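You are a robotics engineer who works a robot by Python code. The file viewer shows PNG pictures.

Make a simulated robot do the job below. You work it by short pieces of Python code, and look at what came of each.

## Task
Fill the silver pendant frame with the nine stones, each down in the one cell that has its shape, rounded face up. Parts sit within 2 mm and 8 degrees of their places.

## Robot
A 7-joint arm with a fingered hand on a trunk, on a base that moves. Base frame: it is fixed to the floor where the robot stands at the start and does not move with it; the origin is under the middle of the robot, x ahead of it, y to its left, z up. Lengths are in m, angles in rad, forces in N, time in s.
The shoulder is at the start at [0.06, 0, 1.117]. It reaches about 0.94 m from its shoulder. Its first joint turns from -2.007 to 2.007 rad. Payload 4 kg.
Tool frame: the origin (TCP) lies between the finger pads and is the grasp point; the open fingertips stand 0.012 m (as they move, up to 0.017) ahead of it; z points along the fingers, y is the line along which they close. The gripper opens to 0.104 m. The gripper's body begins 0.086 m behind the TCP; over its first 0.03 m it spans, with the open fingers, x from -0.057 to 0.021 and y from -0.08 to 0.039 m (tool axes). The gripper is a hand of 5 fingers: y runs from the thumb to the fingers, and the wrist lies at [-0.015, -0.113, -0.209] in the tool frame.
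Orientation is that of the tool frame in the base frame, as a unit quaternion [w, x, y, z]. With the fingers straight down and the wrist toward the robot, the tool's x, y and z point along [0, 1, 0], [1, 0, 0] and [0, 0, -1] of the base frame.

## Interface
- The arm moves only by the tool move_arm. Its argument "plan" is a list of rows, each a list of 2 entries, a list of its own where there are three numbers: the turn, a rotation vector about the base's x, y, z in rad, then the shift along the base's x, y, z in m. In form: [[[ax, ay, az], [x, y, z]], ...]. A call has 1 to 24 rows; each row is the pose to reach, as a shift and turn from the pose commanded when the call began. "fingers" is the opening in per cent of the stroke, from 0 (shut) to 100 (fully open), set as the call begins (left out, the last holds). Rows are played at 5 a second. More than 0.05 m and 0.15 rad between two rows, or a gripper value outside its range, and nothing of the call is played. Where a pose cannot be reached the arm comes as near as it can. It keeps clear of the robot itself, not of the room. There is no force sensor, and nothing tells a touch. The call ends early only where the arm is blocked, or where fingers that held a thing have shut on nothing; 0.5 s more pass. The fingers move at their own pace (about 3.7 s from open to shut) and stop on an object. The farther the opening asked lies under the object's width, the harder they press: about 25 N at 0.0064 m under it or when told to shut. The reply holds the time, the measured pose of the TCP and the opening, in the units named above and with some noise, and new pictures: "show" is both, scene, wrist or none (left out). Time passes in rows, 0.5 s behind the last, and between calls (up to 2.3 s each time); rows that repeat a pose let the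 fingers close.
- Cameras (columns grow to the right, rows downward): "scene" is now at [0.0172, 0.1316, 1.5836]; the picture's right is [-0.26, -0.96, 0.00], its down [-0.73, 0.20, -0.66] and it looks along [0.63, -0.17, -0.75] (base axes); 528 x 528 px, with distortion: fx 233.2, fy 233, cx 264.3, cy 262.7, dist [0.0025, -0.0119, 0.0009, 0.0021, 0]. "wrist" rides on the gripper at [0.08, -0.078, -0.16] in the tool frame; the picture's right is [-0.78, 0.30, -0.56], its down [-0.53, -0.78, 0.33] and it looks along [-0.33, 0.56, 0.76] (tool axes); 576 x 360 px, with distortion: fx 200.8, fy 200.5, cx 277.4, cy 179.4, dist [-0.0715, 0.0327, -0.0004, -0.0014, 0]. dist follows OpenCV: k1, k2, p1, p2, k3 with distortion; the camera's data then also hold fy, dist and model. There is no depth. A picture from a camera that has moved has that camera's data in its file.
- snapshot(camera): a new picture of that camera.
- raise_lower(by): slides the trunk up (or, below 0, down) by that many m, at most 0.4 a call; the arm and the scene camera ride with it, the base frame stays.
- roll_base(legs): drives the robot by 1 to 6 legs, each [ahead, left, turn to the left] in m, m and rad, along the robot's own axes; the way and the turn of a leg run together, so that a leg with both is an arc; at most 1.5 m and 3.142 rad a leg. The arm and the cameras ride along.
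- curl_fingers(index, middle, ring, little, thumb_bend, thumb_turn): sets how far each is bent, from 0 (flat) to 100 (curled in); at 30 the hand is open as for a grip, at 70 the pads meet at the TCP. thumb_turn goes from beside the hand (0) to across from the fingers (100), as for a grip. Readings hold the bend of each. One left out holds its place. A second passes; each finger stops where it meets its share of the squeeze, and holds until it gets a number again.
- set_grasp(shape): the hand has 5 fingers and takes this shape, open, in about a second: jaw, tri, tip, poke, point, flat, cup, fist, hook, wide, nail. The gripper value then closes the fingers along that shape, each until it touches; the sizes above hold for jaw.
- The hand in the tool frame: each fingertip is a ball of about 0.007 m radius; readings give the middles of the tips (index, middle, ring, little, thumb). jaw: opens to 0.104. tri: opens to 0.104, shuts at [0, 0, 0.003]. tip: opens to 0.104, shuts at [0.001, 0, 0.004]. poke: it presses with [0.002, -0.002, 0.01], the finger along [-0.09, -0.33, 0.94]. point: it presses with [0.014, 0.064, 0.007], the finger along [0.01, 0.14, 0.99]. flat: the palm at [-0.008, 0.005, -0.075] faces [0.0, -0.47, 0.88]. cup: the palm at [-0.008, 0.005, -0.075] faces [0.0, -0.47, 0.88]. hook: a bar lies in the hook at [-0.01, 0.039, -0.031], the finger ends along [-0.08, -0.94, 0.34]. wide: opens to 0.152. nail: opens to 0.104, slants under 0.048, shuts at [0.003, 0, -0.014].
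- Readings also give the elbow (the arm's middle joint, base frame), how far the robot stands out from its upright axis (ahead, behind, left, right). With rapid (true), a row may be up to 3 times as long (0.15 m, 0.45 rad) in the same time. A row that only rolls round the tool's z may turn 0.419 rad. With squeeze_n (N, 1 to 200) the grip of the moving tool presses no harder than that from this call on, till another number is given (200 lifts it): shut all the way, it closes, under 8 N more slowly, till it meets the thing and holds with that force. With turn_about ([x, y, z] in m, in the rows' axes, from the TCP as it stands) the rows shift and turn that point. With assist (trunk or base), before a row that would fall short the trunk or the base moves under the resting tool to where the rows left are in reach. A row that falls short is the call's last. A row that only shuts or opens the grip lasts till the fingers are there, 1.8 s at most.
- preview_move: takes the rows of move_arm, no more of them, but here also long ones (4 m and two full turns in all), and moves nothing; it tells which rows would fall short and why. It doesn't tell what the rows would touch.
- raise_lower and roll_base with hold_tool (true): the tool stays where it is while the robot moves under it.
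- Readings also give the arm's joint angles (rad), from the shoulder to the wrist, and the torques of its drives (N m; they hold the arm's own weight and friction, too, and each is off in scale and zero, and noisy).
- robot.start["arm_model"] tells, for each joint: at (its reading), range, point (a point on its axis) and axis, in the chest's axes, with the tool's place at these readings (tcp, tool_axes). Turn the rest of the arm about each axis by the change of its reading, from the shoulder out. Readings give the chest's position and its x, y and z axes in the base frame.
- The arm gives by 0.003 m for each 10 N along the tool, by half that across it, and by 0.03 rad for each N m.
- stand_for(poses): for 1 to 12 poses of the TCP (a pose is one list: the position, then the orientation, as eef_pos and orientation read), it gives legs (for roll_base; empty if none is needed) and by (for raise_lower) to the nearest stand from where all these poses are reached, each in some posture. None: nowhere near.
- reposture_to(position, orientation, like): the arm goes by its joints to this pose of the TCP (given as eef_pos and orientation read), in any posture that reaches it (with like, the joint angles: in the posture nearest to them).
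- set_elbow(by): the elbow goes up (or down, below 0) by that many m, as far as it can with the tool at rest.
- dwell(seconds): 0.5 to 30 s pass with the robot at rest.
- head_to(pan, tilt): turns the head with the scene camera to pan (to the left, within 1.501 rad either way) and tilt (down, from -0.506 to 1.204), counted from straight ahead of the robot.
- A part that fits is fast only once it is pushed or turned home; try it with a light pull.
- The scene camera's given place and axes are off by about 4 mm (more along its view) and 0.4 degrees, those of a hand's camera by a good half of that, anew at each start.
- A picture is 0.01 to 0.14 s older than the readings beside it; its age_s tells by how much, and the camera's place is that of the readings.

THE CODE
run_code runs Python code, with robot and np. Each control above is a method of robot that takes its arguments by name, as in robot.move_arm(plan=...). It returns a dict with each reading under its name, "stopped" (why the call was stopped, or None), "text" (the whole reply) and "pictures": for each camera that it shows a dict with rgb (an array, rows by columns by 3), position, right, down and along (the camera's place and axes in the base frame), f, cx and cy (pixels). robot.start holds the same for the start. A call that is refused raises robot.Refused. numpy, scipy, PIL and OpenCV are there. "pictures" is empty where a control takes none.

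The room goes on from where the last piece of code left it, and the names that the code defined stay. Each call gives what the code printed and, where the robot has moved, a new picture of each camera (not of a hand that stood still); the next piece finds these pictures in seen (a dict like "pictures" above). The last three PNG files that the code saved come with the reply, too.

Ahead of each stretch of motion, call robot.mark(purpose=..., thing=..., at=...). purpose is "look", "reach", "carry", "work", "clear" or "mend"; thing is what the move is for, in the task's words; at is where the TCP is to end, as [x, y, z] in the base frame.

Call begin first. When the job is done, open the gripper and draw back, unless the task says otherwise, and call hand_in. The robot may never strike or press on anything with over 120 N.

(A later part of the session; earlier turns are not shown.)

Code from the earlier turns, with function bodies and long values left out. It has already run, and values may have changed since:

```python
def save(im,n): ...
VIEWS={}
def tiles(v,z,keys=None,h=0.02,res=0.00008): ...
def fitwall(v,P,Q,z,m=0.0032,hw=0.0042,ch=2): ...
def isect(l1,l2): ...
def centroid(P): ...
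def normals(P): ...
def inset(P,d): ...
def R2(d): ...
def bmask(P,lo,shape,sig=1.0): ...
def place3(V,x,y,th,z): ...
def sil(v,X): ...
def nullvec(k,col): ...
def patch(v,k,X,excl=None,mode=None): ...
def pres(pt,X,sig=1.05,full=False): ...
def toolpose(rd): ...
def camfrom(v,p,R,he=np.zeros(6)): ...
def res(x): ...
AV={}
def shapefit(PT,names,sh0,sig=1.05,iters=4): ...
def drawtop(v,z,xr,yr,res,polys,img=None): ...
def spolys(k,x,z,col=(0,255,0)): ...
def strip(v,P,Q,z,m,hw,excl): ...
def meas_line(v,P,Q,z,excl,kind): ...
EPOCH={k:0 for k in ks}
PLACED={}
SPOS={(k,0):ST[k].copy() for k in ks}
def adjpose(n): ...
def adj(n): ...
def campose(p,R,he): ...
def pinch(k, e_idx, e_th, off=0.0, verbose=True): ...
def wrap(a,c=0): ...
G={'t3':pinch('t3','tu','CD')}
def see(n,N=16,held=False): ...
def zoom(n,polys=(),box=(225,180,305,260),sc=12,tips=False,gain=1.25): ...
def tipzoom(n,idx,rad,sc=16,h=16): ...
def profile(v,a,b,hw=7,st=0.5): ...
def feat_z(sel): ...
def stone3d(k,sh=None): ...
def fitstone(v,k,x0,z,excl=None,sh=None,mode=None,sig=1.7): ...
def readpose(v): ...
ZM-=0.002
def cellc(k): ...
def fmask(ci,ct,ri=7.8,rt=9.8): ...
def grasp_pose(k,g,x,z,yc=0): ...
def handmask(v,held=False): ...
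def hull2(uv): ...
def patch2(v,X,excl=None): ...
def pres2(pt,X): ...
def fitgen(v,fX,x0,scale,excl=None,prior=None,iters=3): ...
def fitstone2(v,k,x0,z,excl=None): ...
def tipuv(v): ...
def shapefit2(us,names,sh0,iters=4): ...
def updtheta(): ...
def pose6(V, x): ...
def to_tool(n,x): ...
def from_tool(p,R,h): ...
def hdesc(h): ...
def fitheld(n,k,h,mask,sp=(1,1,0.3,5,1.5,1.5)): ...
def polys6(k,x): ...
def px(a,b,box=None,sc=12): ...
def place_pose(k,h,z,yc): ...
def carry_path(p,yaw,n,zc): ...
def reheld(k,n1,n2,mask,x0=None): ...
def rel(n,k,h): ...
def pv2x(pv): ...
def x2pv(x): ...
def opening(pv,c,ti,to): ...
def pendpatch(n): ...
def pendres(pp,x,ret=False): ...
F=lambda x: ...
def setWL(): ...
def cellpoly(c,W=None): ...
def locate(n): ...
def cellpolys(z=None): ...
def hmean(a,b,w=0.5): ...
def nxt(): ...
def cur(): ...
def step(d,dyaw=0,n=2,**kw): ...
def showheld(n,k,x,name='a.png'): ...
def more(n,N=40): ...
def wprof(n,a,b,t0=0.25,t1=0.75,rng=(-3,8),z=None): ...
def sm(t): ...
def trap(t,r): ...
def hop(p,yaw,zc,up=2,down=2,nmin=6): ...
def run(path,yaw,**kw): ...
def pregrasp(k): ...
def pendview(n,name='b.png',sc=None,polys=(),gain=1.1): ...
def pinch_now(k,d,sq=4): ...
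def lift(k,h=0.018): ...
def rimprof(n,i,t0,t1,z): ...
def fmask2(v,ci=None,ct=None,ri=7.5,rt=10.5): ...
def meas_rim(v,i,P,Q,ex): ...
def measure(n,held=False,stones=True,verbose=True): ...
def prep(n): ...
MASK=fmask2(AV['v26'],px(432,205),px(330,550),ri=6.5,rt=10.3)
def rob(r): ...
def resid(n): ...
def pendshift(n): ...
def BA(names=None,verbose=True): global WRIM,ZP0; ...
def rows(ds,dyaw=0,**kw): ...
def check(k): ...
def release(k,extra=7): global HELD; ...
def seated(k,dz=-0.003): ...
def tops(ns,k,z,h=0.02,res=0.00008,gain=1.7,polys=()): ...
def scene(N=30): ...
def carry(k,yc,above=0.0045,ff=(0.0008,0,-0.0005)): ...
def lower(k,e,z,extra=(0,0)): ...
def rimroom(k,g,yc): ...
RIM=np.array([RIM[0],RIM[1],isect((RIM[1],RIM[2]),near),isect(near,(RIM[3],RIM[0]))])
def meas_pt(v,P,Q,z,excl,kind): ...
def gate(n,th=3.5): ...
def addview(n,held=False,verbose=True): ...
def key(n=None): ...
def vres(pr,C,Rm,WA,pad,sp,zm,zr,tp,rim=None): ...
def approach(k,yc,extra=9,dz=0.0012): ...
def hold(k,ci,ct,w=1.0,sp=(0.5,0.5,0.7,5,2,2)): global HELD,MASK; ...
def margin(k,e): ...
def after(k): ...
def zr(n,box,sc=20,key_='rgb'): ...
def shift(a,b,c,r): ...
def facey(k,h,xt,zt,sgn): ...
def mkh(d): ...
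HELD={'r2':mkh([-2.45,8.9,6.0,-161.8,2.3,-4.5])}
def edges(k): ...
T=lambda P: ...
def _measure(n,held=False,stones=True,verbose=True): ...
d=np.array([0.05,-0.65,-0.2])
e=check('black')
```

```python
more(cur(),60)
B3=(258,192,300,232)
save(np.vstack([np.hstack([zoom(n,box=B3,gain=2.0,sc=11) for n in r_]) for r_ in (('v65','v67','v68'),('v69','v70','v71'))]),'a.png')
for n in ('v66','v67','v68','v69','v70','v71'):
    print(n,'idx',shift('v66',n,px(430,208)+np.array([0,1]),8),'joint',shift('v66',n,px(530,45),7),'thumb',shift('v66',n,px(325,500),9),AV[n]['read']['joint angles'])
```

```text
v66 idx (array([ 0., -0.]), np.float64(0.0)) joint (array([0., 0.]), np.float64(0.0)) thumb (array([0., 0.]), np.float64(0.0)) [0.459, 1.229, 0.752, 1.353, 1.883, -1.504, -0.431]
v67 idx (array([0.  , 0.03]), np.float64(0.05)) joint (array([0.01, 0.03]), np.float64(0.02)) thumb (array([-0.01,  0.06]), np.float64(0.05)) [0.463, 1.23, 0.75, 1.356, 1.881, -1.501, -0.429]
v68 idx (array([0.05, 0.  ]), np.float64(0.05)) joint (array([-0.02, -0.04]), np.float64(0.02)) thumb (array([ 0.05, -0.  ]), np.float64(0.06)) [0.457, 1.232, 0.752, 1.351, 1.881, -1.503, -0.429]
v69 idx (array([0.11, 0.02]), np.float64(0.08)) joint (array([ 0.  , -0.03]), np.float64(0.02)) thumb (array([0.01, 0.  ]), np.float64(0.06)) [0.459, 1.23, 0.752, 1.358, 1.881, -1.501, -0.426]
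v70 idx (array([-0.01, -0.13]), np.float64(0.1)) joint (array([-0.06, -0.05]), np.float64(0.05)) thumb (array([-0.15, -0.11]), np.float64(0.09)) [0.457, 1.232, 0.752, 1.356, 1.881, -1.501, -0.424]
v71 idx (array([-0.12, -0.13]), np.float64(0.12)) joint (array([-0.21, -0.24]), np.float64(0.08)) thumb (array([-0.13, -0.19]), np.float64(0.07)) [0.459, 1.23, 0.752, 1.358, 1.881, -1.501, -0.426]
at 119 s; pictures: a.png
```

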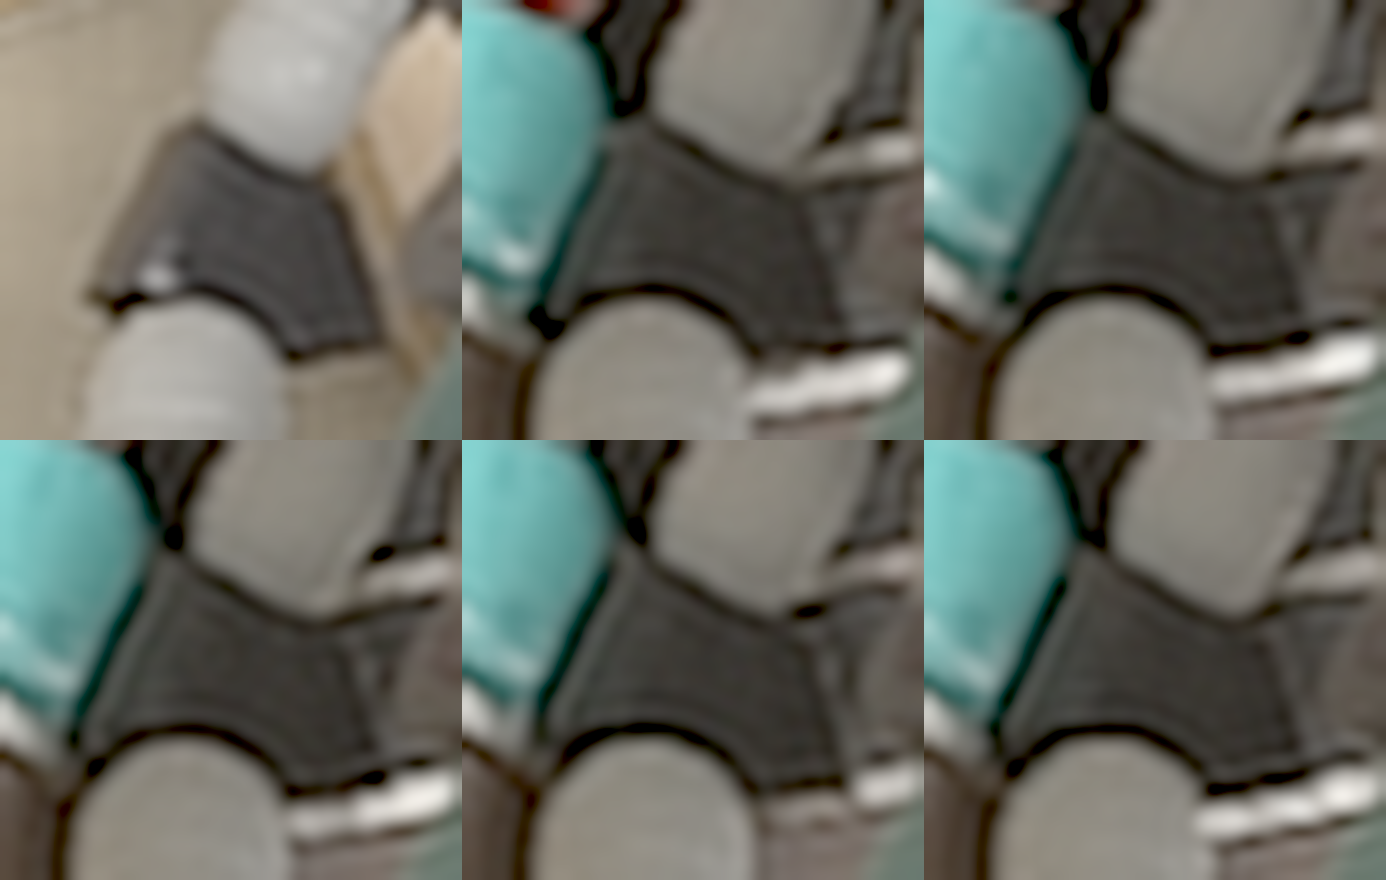

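```python
r=robot.dwell(seconds=0.8);LAST=r;print(r['joint angles'],r['joint torques'],r['width'],r['fingertips'][0],r['fingertips'][4]);e=check('black');print(margin('black',e))
n=cur();print(n,'idx',shift('v66',n,px(430,208)+np.array([0,1]),8),'joint',shift('v66',n,px(530,45),7),'thumb',shift('v66',n,px(325,500),9))
```

```text
[0.461, 1.23, 0.752, 1.36, 1.881, -1.501, -0.426] [0.12, -21.01, 4.25, -3.31, -0.4, -0.8, 0.01] 0.0144 [0.0032, 0.0145, -0.0133] [0.0035, -0.0163, -0.0153]
v72 0 11 20 {'or': -31.5, 'blue': -168.1}
v72 dp mm [-0.51 -0.16 -0.51] deg [-0.01  0.    0.05] sd 0.50
  true-cmd mm [-0.51  1.21  0.78] deg [-0.23  0.06  0.01] tcp above mat -0.24
stone - cell [-0.73  0.63  2.01  0.01 -0.07 -0.87]
0.7149958920904386
v72 idx (array([-0.12, -0.15]), np.float64(0.09)) joint (array([-0.2 , -0.23]), np.float64(0.08)) thumb (array([-0.13, -0.16]), np.float64(0.06))
at 120 s; pictures: scene, wrist, a.png
```

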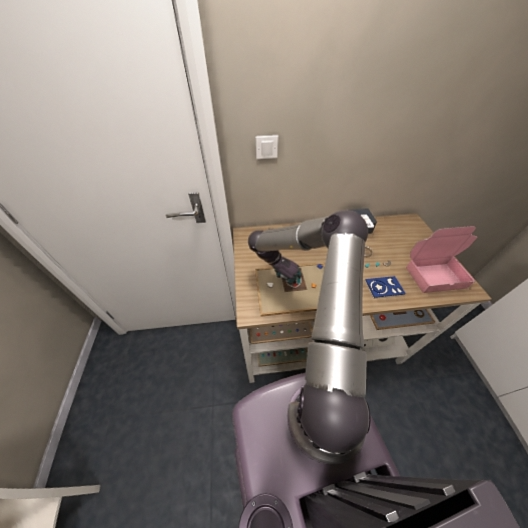

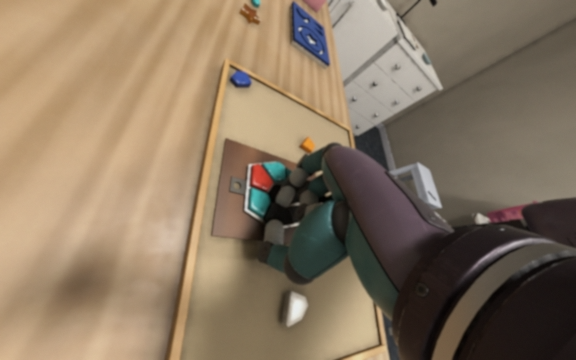

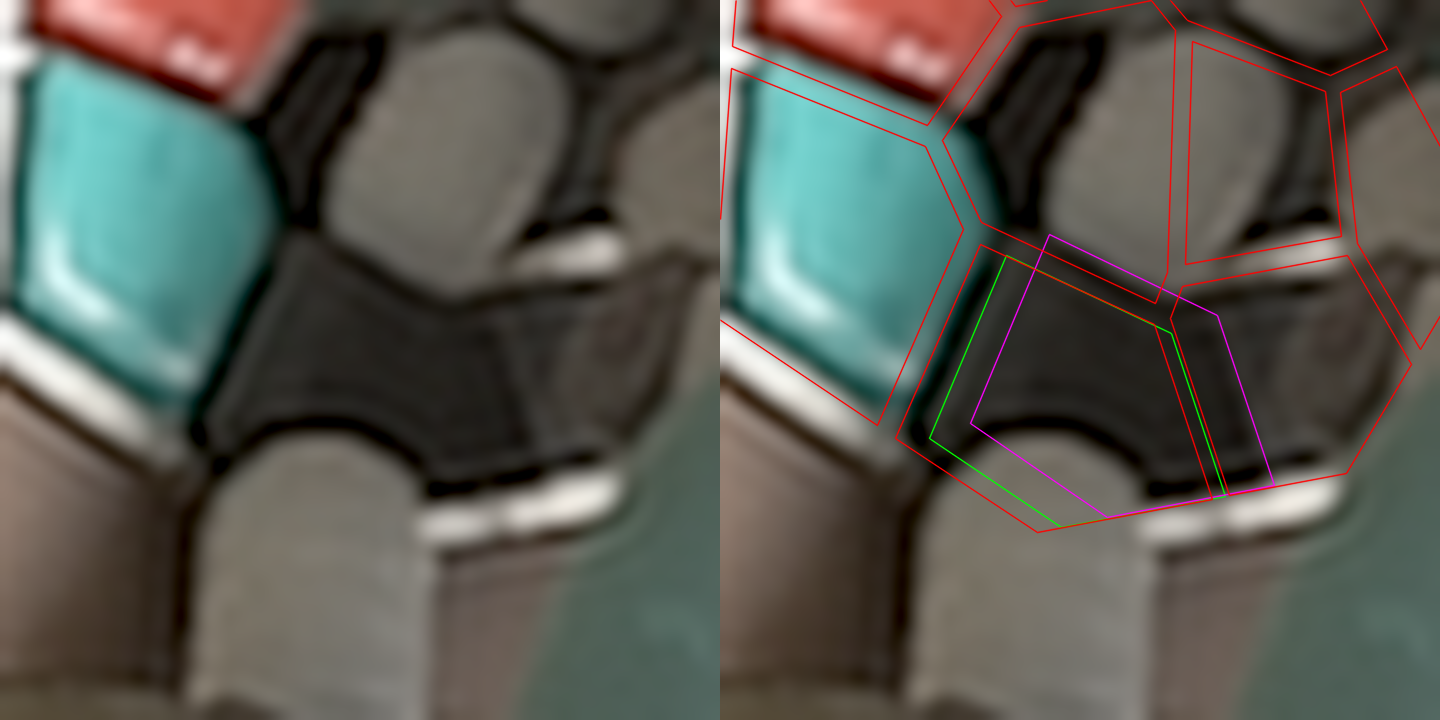

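```python
d=np.array([0.5,-0.45,-1.15]);rows([d*[1,1,0.3],d*[1,1,0.7],d,d]);e=check('black');print(margin('black',e))
n=cur();print(n,'idx',shift('v66',n,px(430,208)+np.array([0,1]),8),'joint',shift('v66',n,px(530,45),7),'thumb',shift('v66',n,px(325,500),9))
```

```text
t 120.8 stopped None cmd [ 0.7296 -0.1139  0.8105] err mm [-0.7  1.5  0.2] deg [-0.22  0.06  0.  ] w 0.0146 q [0.461, 1.232, 0.75, 1.354, 1.88, -1.499, -0.428] chest z 1.1162
 tips [0.0031, 0.0139, -0.0143] [0.0035, -0.0163, -0.0153] tau [0.44, -19.93, 3.7, -2.57, -0.36, -0.59, 0.03]
v73 0 11 20 {'or': -32.6, 'blue': -167.7}
v73 dp mm [-0.02 -0.17  0.29] deg [-0.05  0.03  0.02] sd 0.51
  true-cmd mm [-0.27  0.35  0.61] deg [-0.24  0.    0.04] tcp above mat -1.56
stone - cell [ 0.   -0.68  0.69  0.04 -0.07 -0.93]
0.6434498541183689
v73 idx (array([-0.13, -0.08]), np.float64(0.15)) joint (array([-0.15, -0.25]), np.float64(0.08)) thumb (array([-0.19,  0.01]), np.float64(0.09))
at 121 s; pictures: scene, wrist, a.png
```

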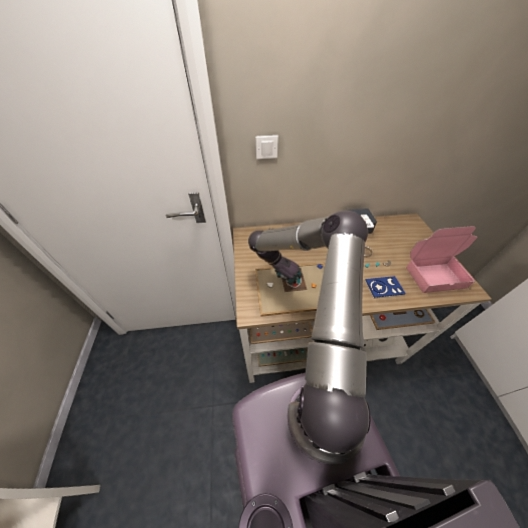

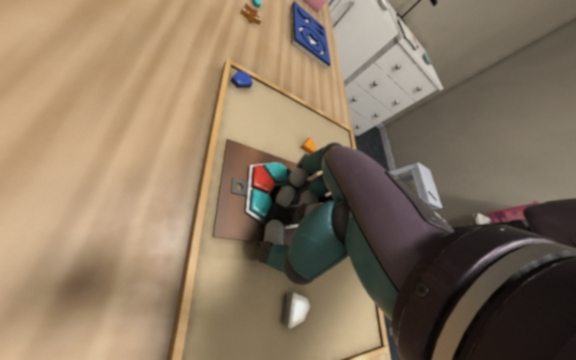

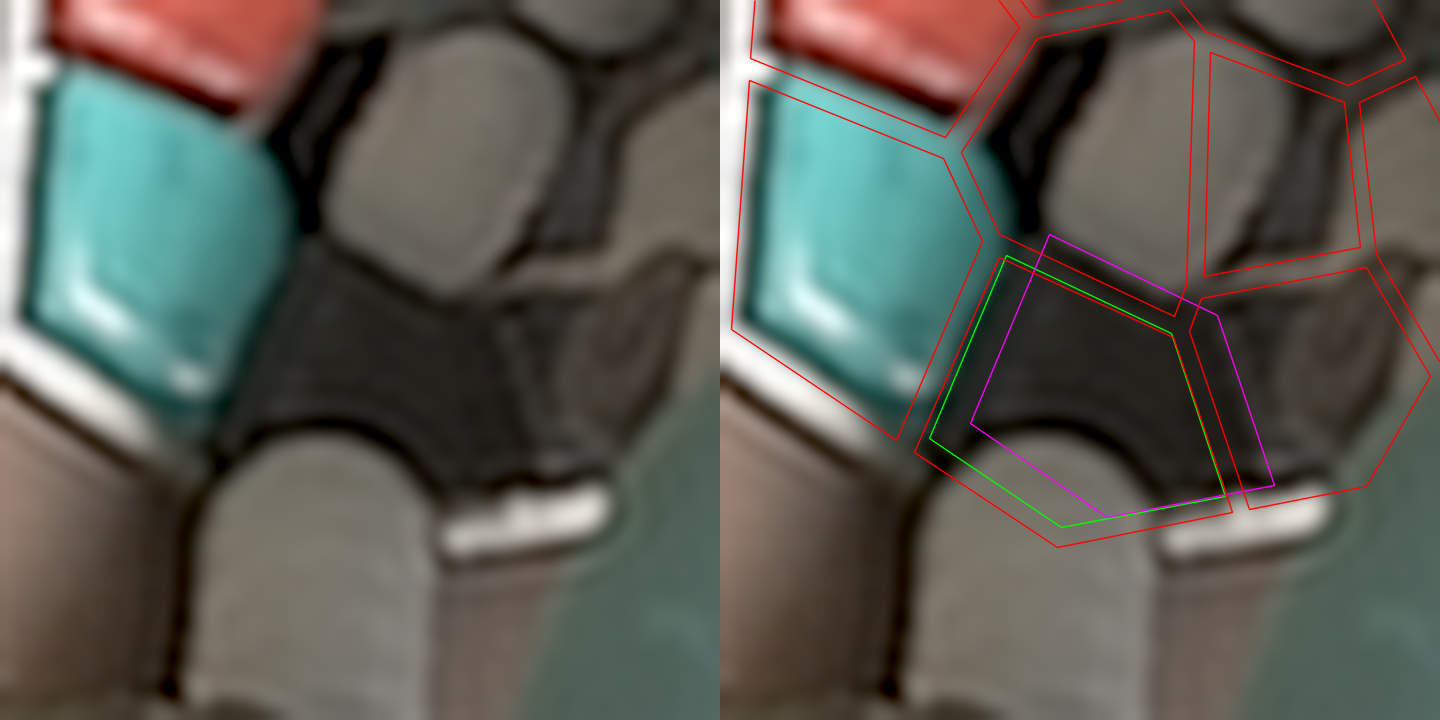

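```python
release('black',extra=2.5);pendview(cur(),'b.png',polys=sum([seated(k,-0.002) for k in PLACED],[]),gain=1.6)
```

```text
t 121.6 stopped None cmd [ 0.7296 -0.1139  0.8105] err mm [-1.3 -0.6  0.1] deg [-0.22  0.06  0.  ] w 0.0206 q [0.461, 1.234, 0.749, 1.356, 1.88, -1.497, -0.428] chest z 1.1162
[0.0027, 0.0181, -0.0143] [0.003, -0.019, -0.0149] [0.38, -20.53, 3.94, -2.94, -0.27, -0.69, -0.01]
v74 0 11 20 {'or': -32.4, 'blue': -167.7}
v74 dp mm [ 0.33  0.7  -0.05] deg [-0.04  0.03  0.02] sd 0.51
  true-cmd mm [-0.82  0.09 -0.16] deg [-0.22  0.02  0.04] tcp above mat -2.33
at 122 s; pictures: scene, wrist, a.png, b.png
```

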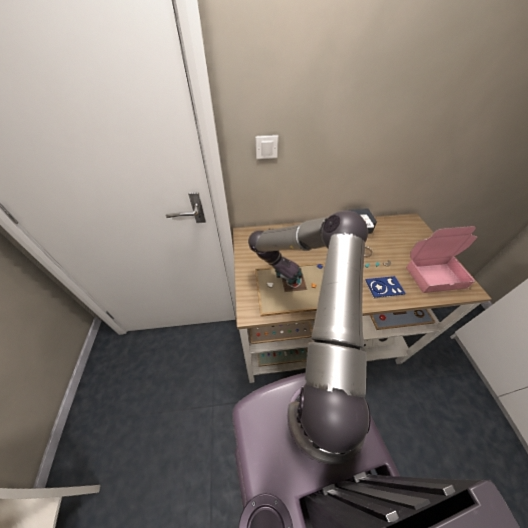

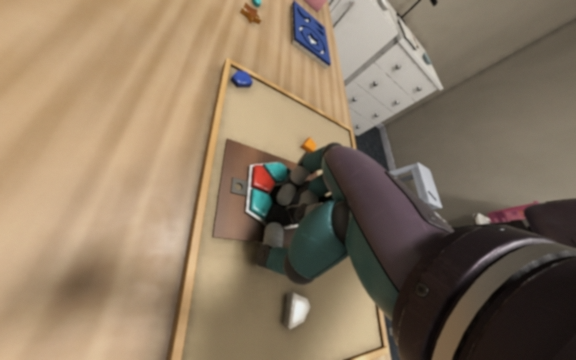

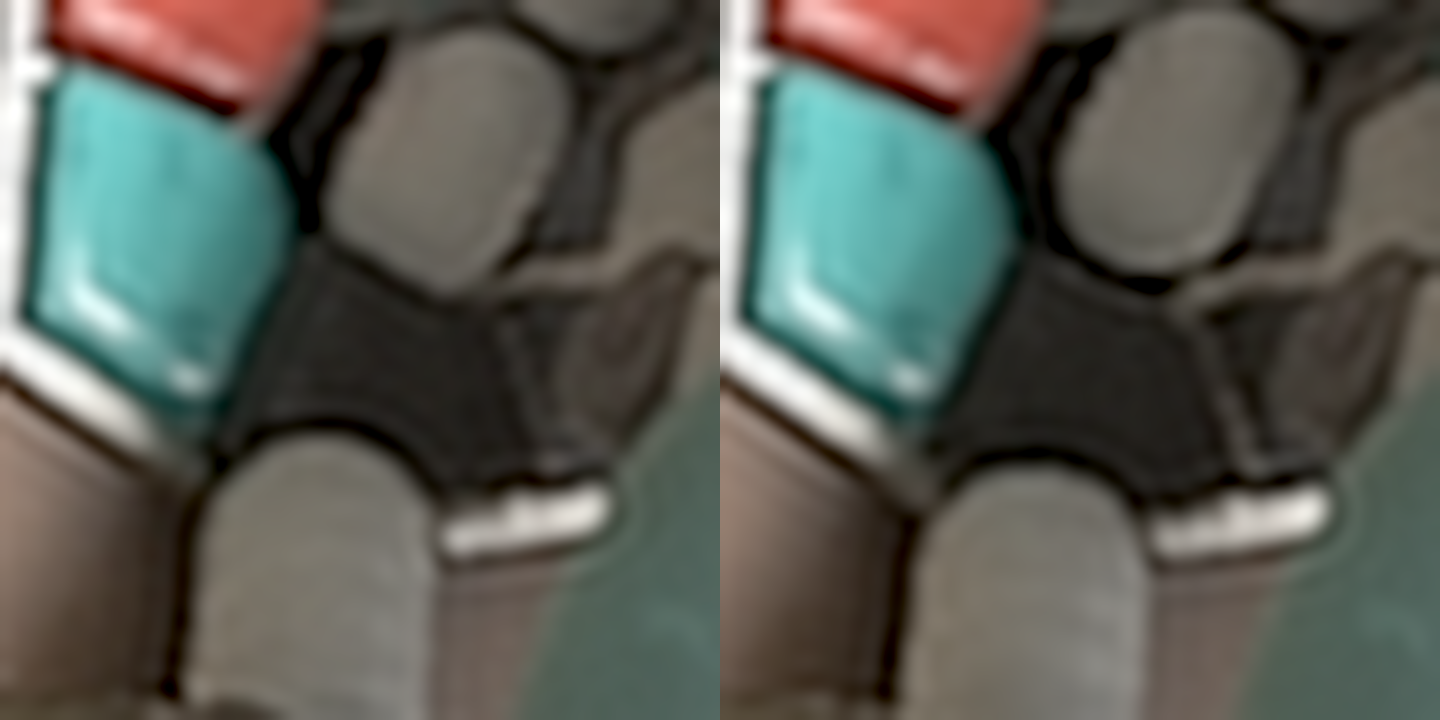

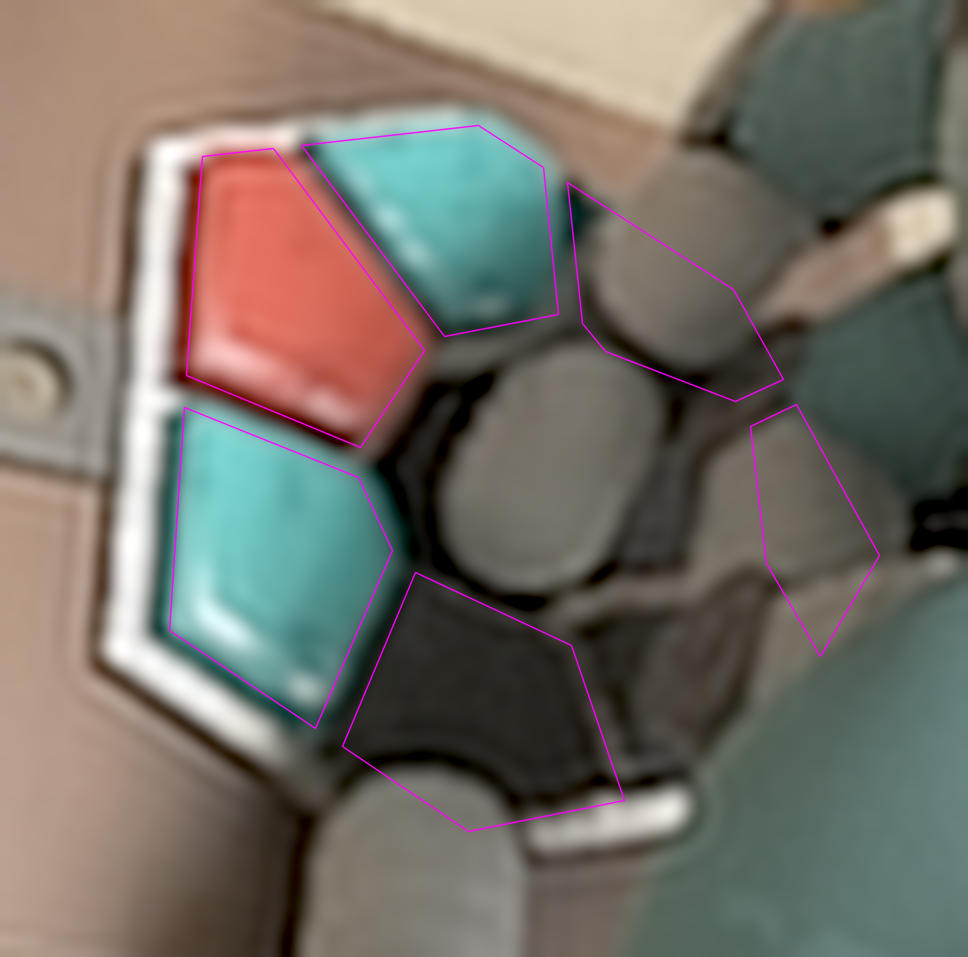

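```python
G['blue']=pinch('blue','FG','vw');rimroom('blue',G['blue'],-65)
x=SPOS['blue',0];g=G['blue'];c=x[:2]+R2(x[2])@g[0];yaw=wrap(g[1]+x[2],-65);a=np.array([np.cos(np.radians(yaw)),np.sin(np.radians(yaw))])
th=np.linspace(0,2*np.pi,30);circ=lambda c,r,z:np.c_[c[0]+r*np.cos(th),c[1]+r*np.sin(th),np.full(30,z)]
polys=spolys('blue',x,ZM)[:2]+[(circ(c+a*(g[2]/2+0.0056),0.007,ZM),(255,0,0)),(np.c_[[c-a*0.03,c+a*0.03],[ZM,ZM]],(255,0,0))]
dense=lambda P,z:np.c_[np.concatenate([np.linspace(P[i],P[(i+1)%4],40) for i in range(4)]),np.full(160,z)]
polys+=[(dense(RIM,ZM+0.0022),(0,0,255))]
save(zoom('v60',polys,box=(10,150,140,250),sc=9),'a.png');print(RIM)
```

```text
blue width 16.6 overlap -9.1..2.8 t -1.7 wedge -3 axis 98.5
blue yaw -67 index [(0, np.float64(21.5), 58), (1, np.float64(10.0), 32)]
blue yaw -67 thumb [(2, np.float64(354.7), 58), (3, np.float64(310.8), 32)]
[[ 0.8107 -0.0021]
 [ 0.7678 -0.2855]
 [ 0.5631 -0.2548]
 [ 0.6058  0.0287]]
at 122 s; pictures: a.png
```

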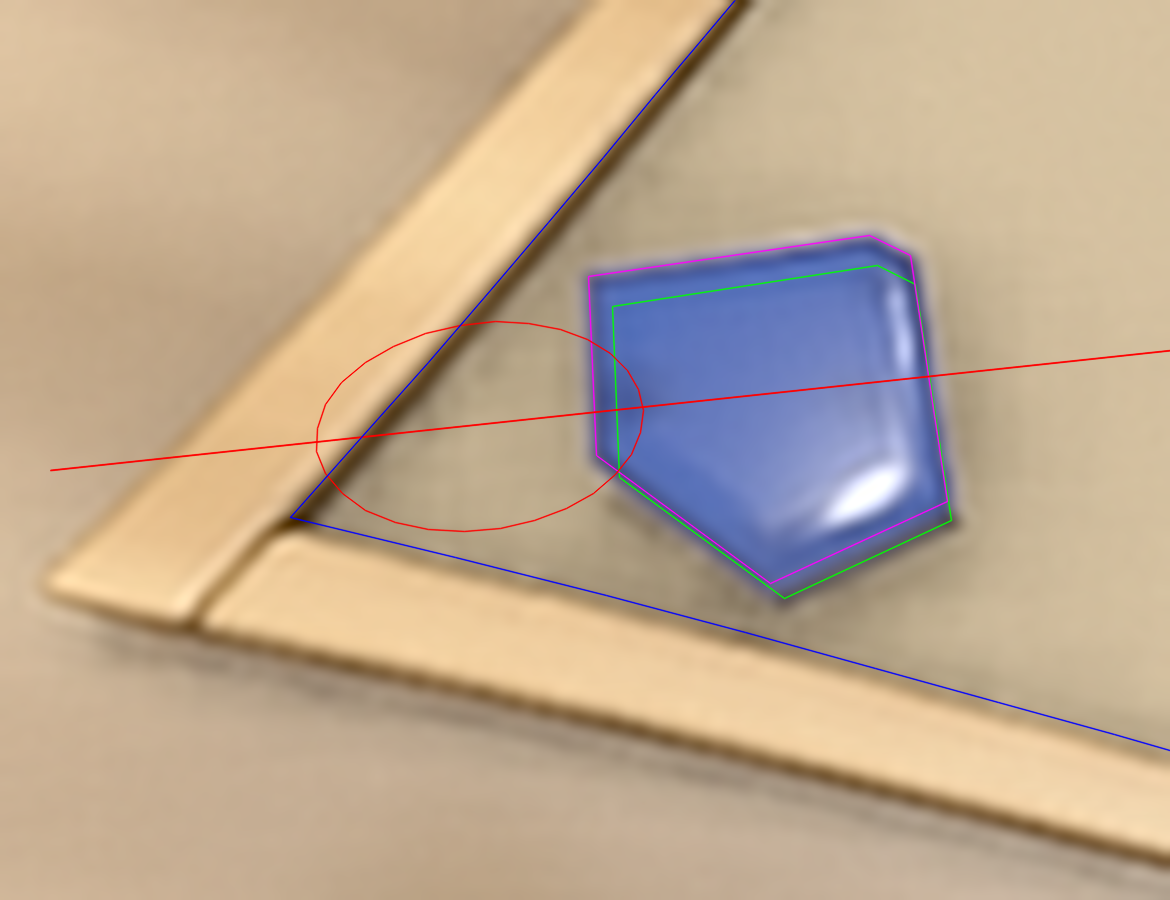

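```python
G['blue']=pinch('blue','FG','vw',off=-0.0005)
d=approach('blue',-65,extra=4,dz=0.0045)
```

```text
blue width 16.5 overlap -9.1..2.8 t -2.2 wedge -3 axis 98.5
t 124.8 stopped None cmd [ 0.753  -0.2704  0.8096] err mm [ 1.6 -1.  -0.6] deg [-0.22 -0.05  0.18] w 0.02 q [0.812, 1.138, 0.67, 1.539, 1.361, -0.892, -1.138] chest z 1.1181
 tips [0.0027, 0.0181, -0.0143] [0.0027, -0.0174, -0.0149] tau [-0.01, -20.26, 3.88, -4.17, -0.72, -0.27, 0.02]
v75 0 0 4 {}
v75 dp mm [-0.01 -0.05  0.04] deg [0. 0. 0.] sd 0.09
  true-cmd mm [ 1.66 -1.04 -1.05] deg [-0.22 -0.08  0.02] tcp above mat -4.15
fit [   0.7573   -0.2674 -167.3007] map [   0.7561   -0.2667 -165.2   ] sd 0.80
to go [-2.26  1.04 -3.45] 0.0
at 125 s; pictures: scene, wrist, a.png
```

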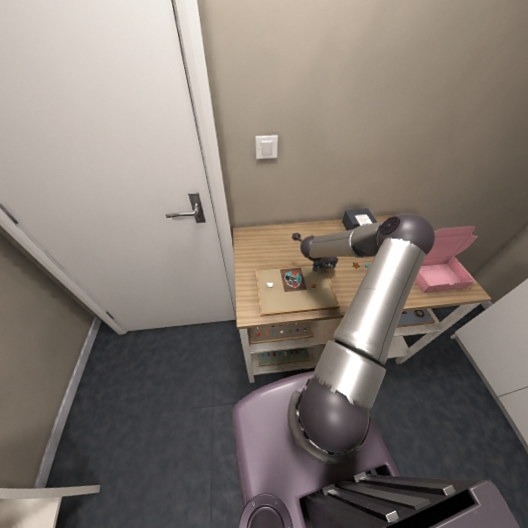

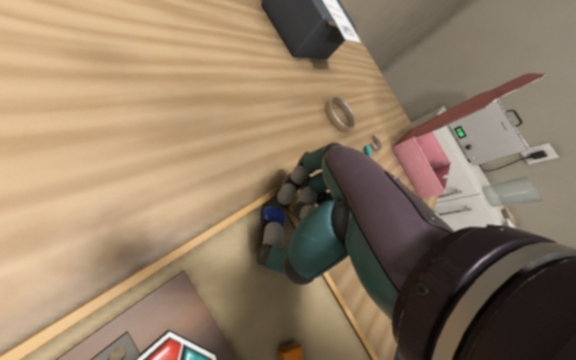

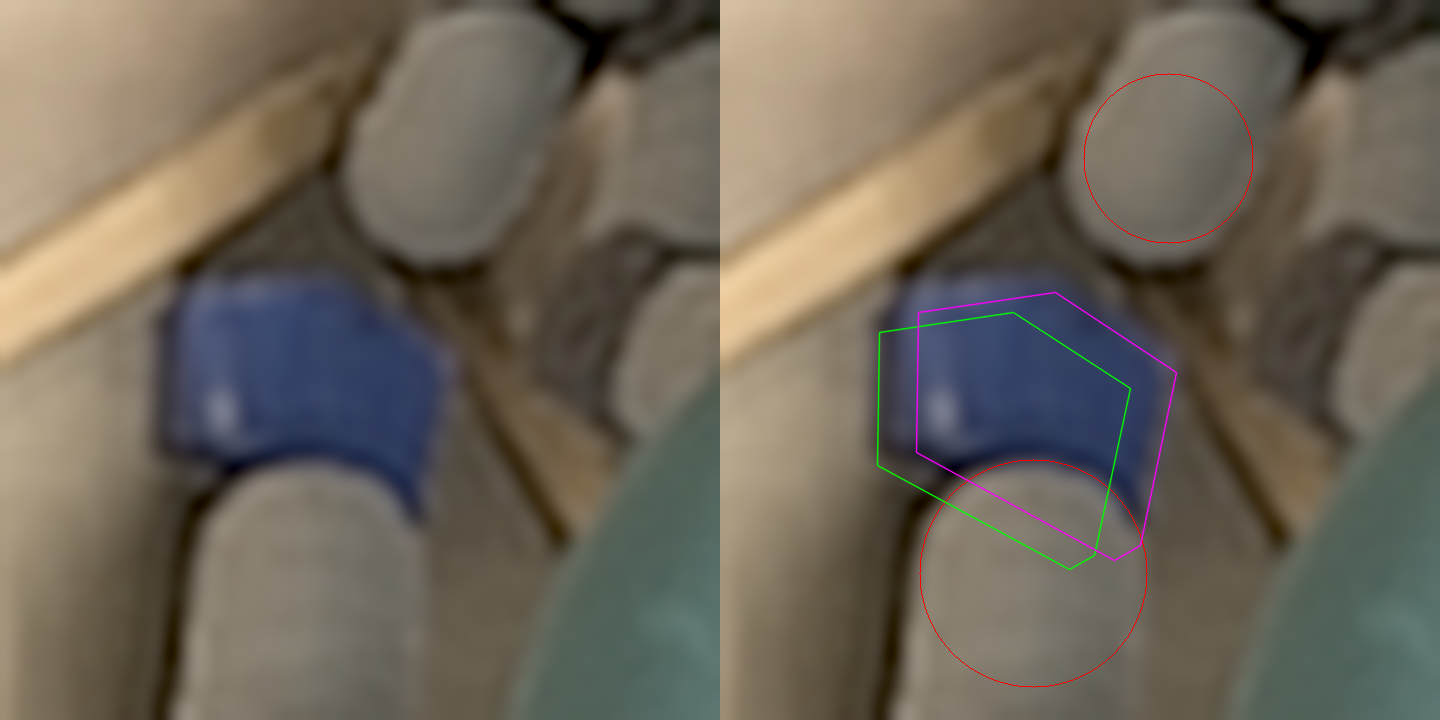

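```python
pinch_now('blue',np.array([-0.6,0.2,-1.4]),sq=4);nA=cur()
```

```text
t 125.5 stopped None cmd [ 0.7524 -0.2702  0.8082] err mm [ 0.8 -1.   0.4] deg [-0.2  -0.16  0.06] w 0.0201 q [0.812, 1.138, 0.67, 1.543, 1.358, -0.892, -1.131] chest z 1.1182
 tips [0.0026, 0.0185, -0.0135] [0.0027, -0.0174, -0.0149] tau [-0.18, -20.03, 3.9, -2.81, -0.48, -0.42, 0.01]
t 126.8 stopped None cmd [ 0.7524 -0.2702  0.8082] err mm [-1.   0.6  0.6] deg [-0.22 -0.05  0.06] w 0.013 q [0.812, 1.138, 0.668, 1.545, 1.356, -0.892, -1.129] chest z 1.1182
 tips [0.0033, 0.0126, -0.0142] [0.0037, -0.0155, -0.0151] tau [0.09, -19.9, 3.91, -3.32, -0.51, -0.27, -0.02]
v76 0 0 4 {}
v76 dp mm [ 0.07  0.48 -0.39] deg [-0.   -0.01 -0.01] sd 0.04
  true-cmd mm [-0.32  0.79  0.06] deg [-0.19 -0.03  0.  ] tcp above mat -4.44
at 127 s; pictures: scene, wrist, a.png
```

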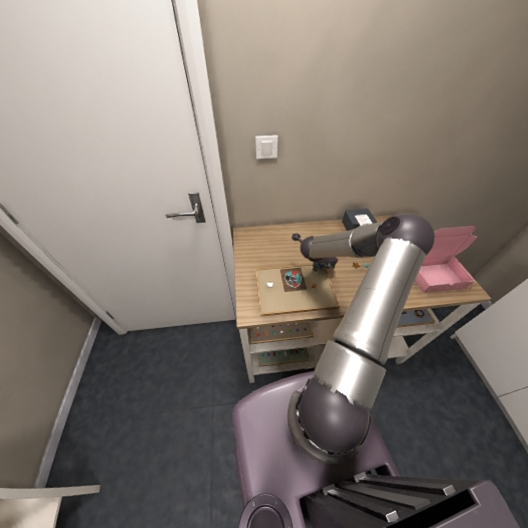

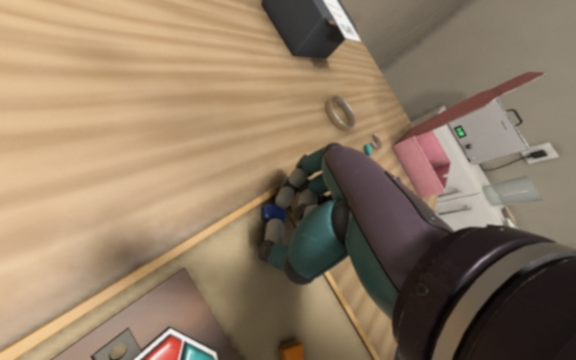

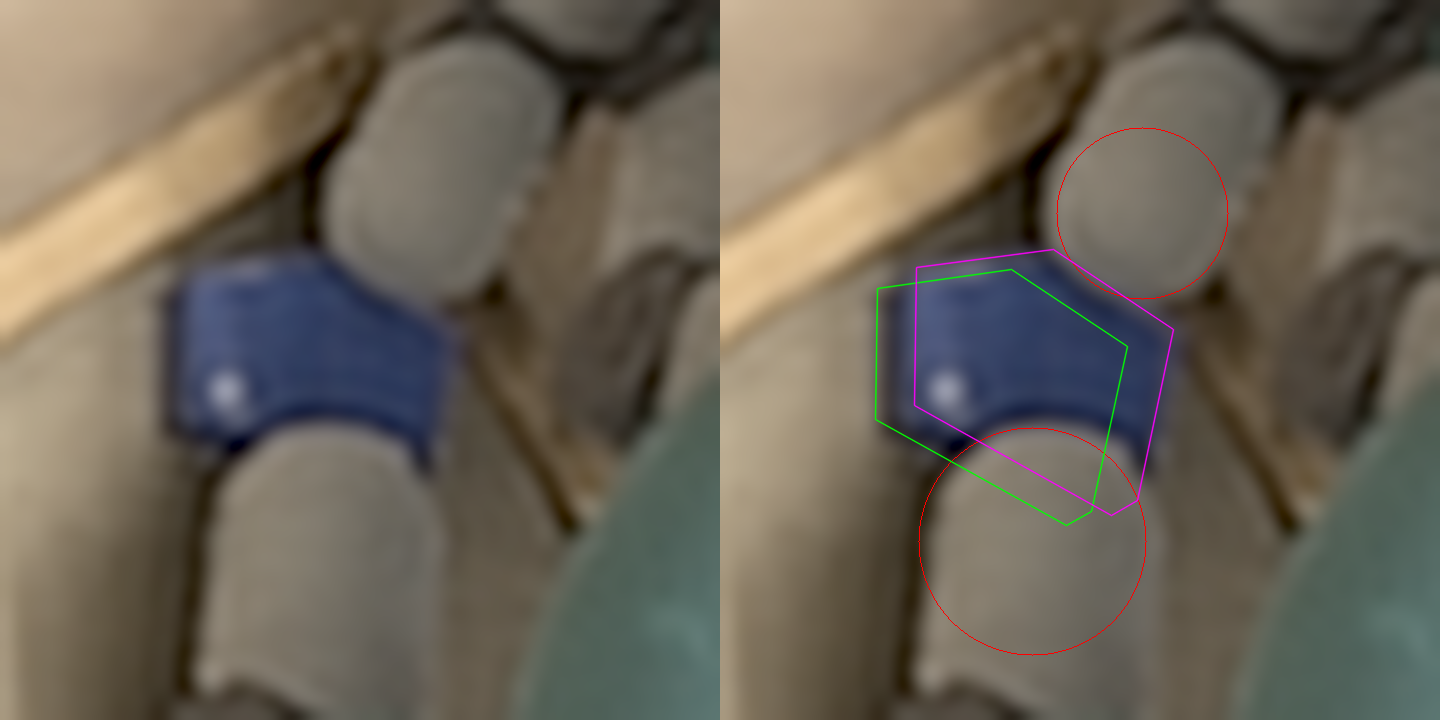

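```python
more(cur(),40);lift('blue',h=0.02);nB=cur();hold('blue',(418,214),(330,538),sp=(0.7,0.7,1.0,5,3,3))
```

```text
t 128.2 stopped None cmd [ 0.7524 -0.2702  0.8282] err mm [-1.3 -0.4 -0.8] deg [-0.22 -0.05  0.18] w 0.0128 q [0.836, 1.105, 0.703, 1.56, 1.382, -0.911, -1.166] chest z 1.1168
 tips [0.0025, 0.0132, -0.0127] [0.0037, -0.0155, -0.0151] tau [0.74, -20.88, 4.49, -3.64, -0.56, -0.42, -0.05]
v77 0 0 3 {}
v77 dp mm [ 0.01  0.04 -0.03] deg [ 0. -0. -0.] sd 0.08
  true-cmd mm [-0.8  -0.28 -0.61] deg [-0.22 -0.06  0.03] tcp above mat 14.89
before [ -0.92   4.71   4.45 -98.45   0.05   0.19]
on mat [ -0.96   4.29   4.45 -97.81   0.05   0.19] sd 0.84
v77 held [ -1.27   4.41   3.99 -96.83  -0.45   0.53] sd 0.87 [0.09 0.16 0.23 0.58 0.8  0.85]
at 128 s; pictures: scene, wrist, a.png, b.png
```

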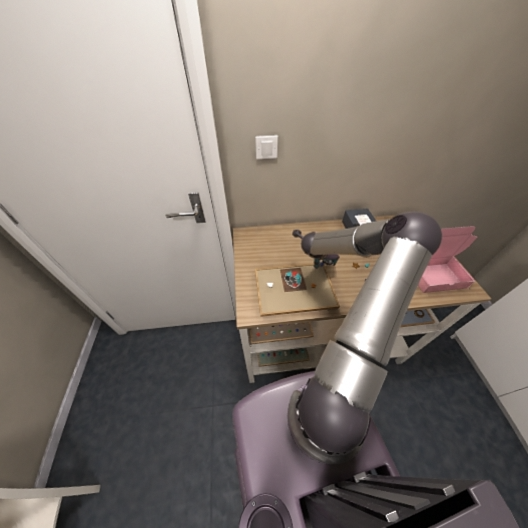

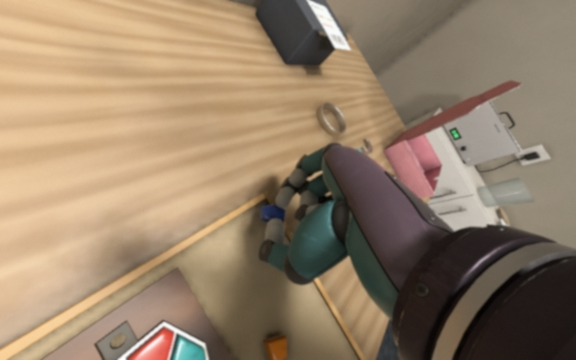

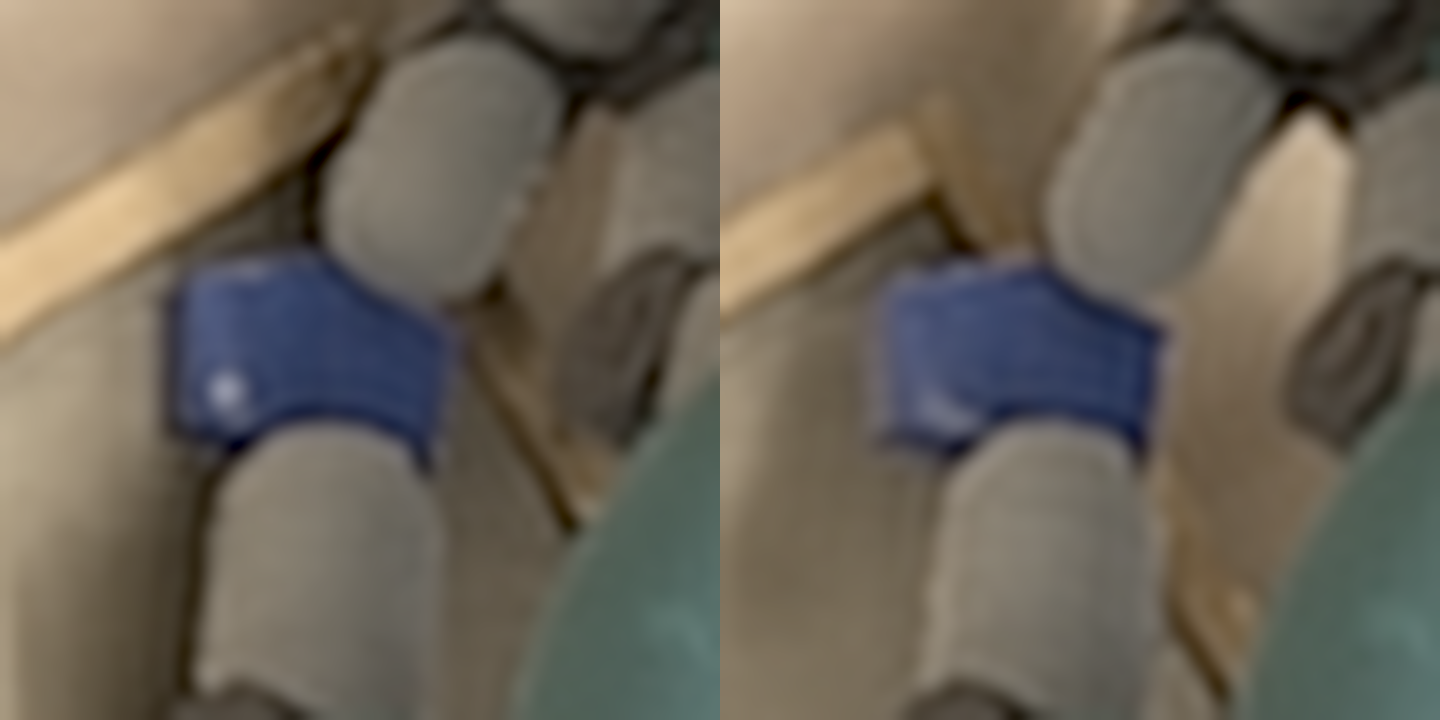

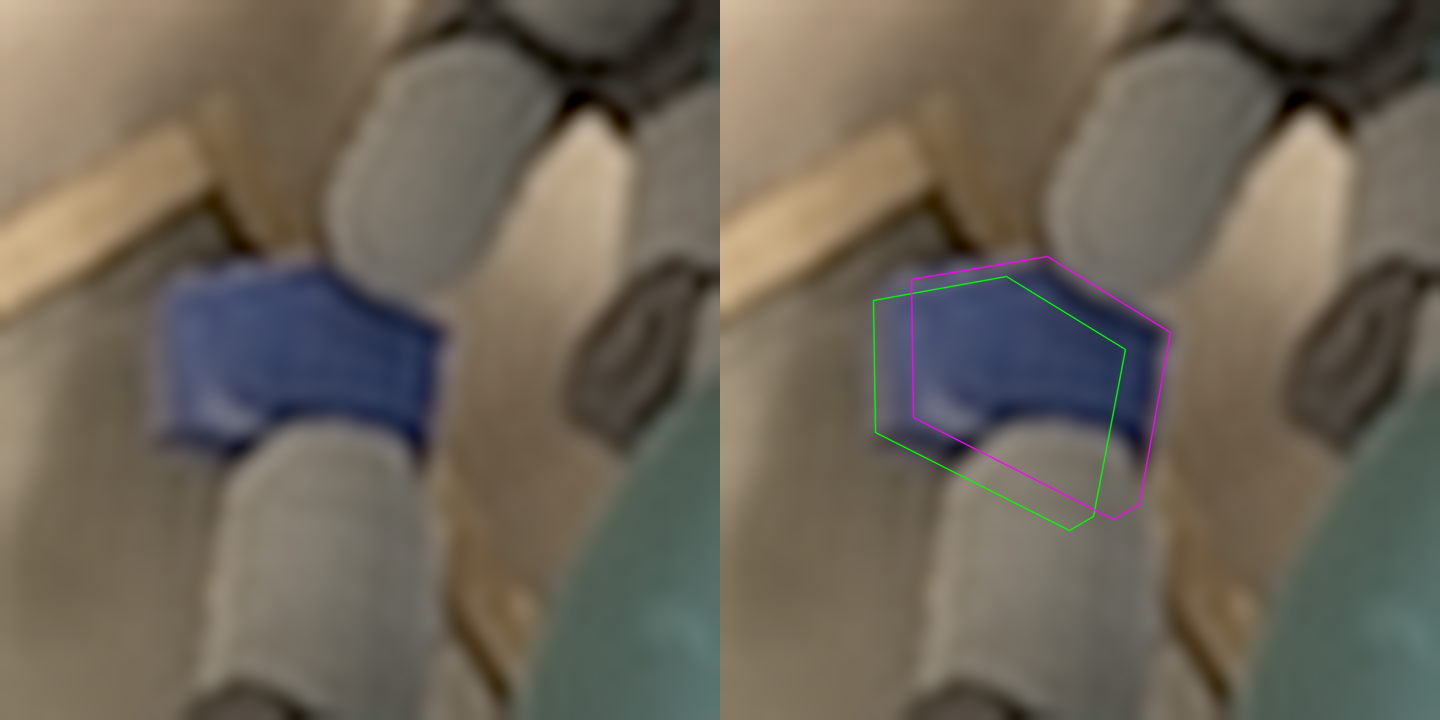

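```python
k='blue'
print('idx',shift(nA,nB,px(418,214),6),'joint',shift(nA,nB,px(530,45),7),'thumb',shift(nA,nB,px(330,480),8))
xm,sd,se=fitstone2(AV[nA],k,SPOS[k,EPOCH[k]],ZM,MASK);H0=to_tool(nA,np.r_[xm[:2],ZM,xm[2],0,0])
for hh in (H0,HELD[k]):print(facey(k,hh,0.003,-0.0075,1),facey(k,hh,0.003,-0.0075,-1))
hb=VIEWS['v70']['ctx']['H']['black'];print('black',facey('black',hb,0.003,-0.0075,1),facey('black',hb,0.003,-0.0075,-1))
print('black->blue idx',shift('v65',nB,px(430,208),6),'joint',shift('v65',nB,px(530,45),7),'thumb',shift('v65',nB,px(328,490),8))
more(nB,60)
for sp in ((0.7,0.7,1.0,5,3,3),(0.2,0.7,3,5,8,8)):fitheld(nB,k,H0,MASK,sp=sp)
```

```text
idx (array([-0.53,  1.1 ]), np.float64(0.31)) joint (array([-0.1 , -0.09]), np.float64(0.09)) thumb (array([-0.24, -0.08]), np.float64(0.21))
(np.float64(0.007829675640380762), np.float64(-0.7631664799836323)) (np.float64(-0.008759277479193707), np.float64(-2.0416302691960317))
(np.float64(0.007539782893906824), np.float64(0.21519033959120384)) (np.float64(-0.009049209657907096), np.float64(-3.0200193774106965))
black (np.float64(0.008092197663456053), np.float64(7.477798265146839)) (np.float64(-0.009850577414155678), np.float64(3.5268358144417715))
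black->blue idx (array([-2.83,  3.13]), np.float64(0.49)) joint (array([-1.37,  0.34]), np.float64(0.24)) thumb (array([ 0.13, -1.49]), np.float64(0.52))
v77 held [ -1.27   4.42   3.98 -96.89  -0.47   0.55] sd 0.87 [0.09 0.16 0.23 0.58 0.8  0.85]
v77 held [ -1.     4.33   3.1  -97.45  -6.63   0.17] sd 0.85 [0.06 0.18 0.29 0.63 1.46 1.67]
at 128 s; pictures: none, as the robot has not moved
```

```python
HELD={'blue':mkh([-1.15,4.35,3.55,-97.1,-3,0.3])}
e=carry('blue',97,above=0.0058,ff=(0.0,-0.0005,0))
```

```text
t 133.4 stopped None cmd [ 0.7092 -0.1138  0.8199] err mm [-1.6  0.8 -0.7] deg [0.1  0.24 0.01] w 0.0128 q [0.585, 1.103, 0.276, 1.288, 0.332, 1.143, -2.304] chest z 1.1165
 tips [0.0025, 0.0132, -0.0127] [0.0037, -0.0155, -0.0151] tau [0.07, -20.9, 2.29, -5.04, 0.55, 0.49, -0.01]
v78 0 11 16 {'or': -32.2}
v78 dp mm [ 0.66 -0.43  0.59] deg [ 0.03 -0.01 -0.04] sd 0.64
  true-cmd mm [-1.15  0.32 -0.15] deg [ 0.17  0.24 -0.07] tcp above mat 7.06
stone - cell [-1.12 -0.19  5.66 -0.07  0.24 -2.78]
at 133 s; pictures: scene, wrist, a.png
```

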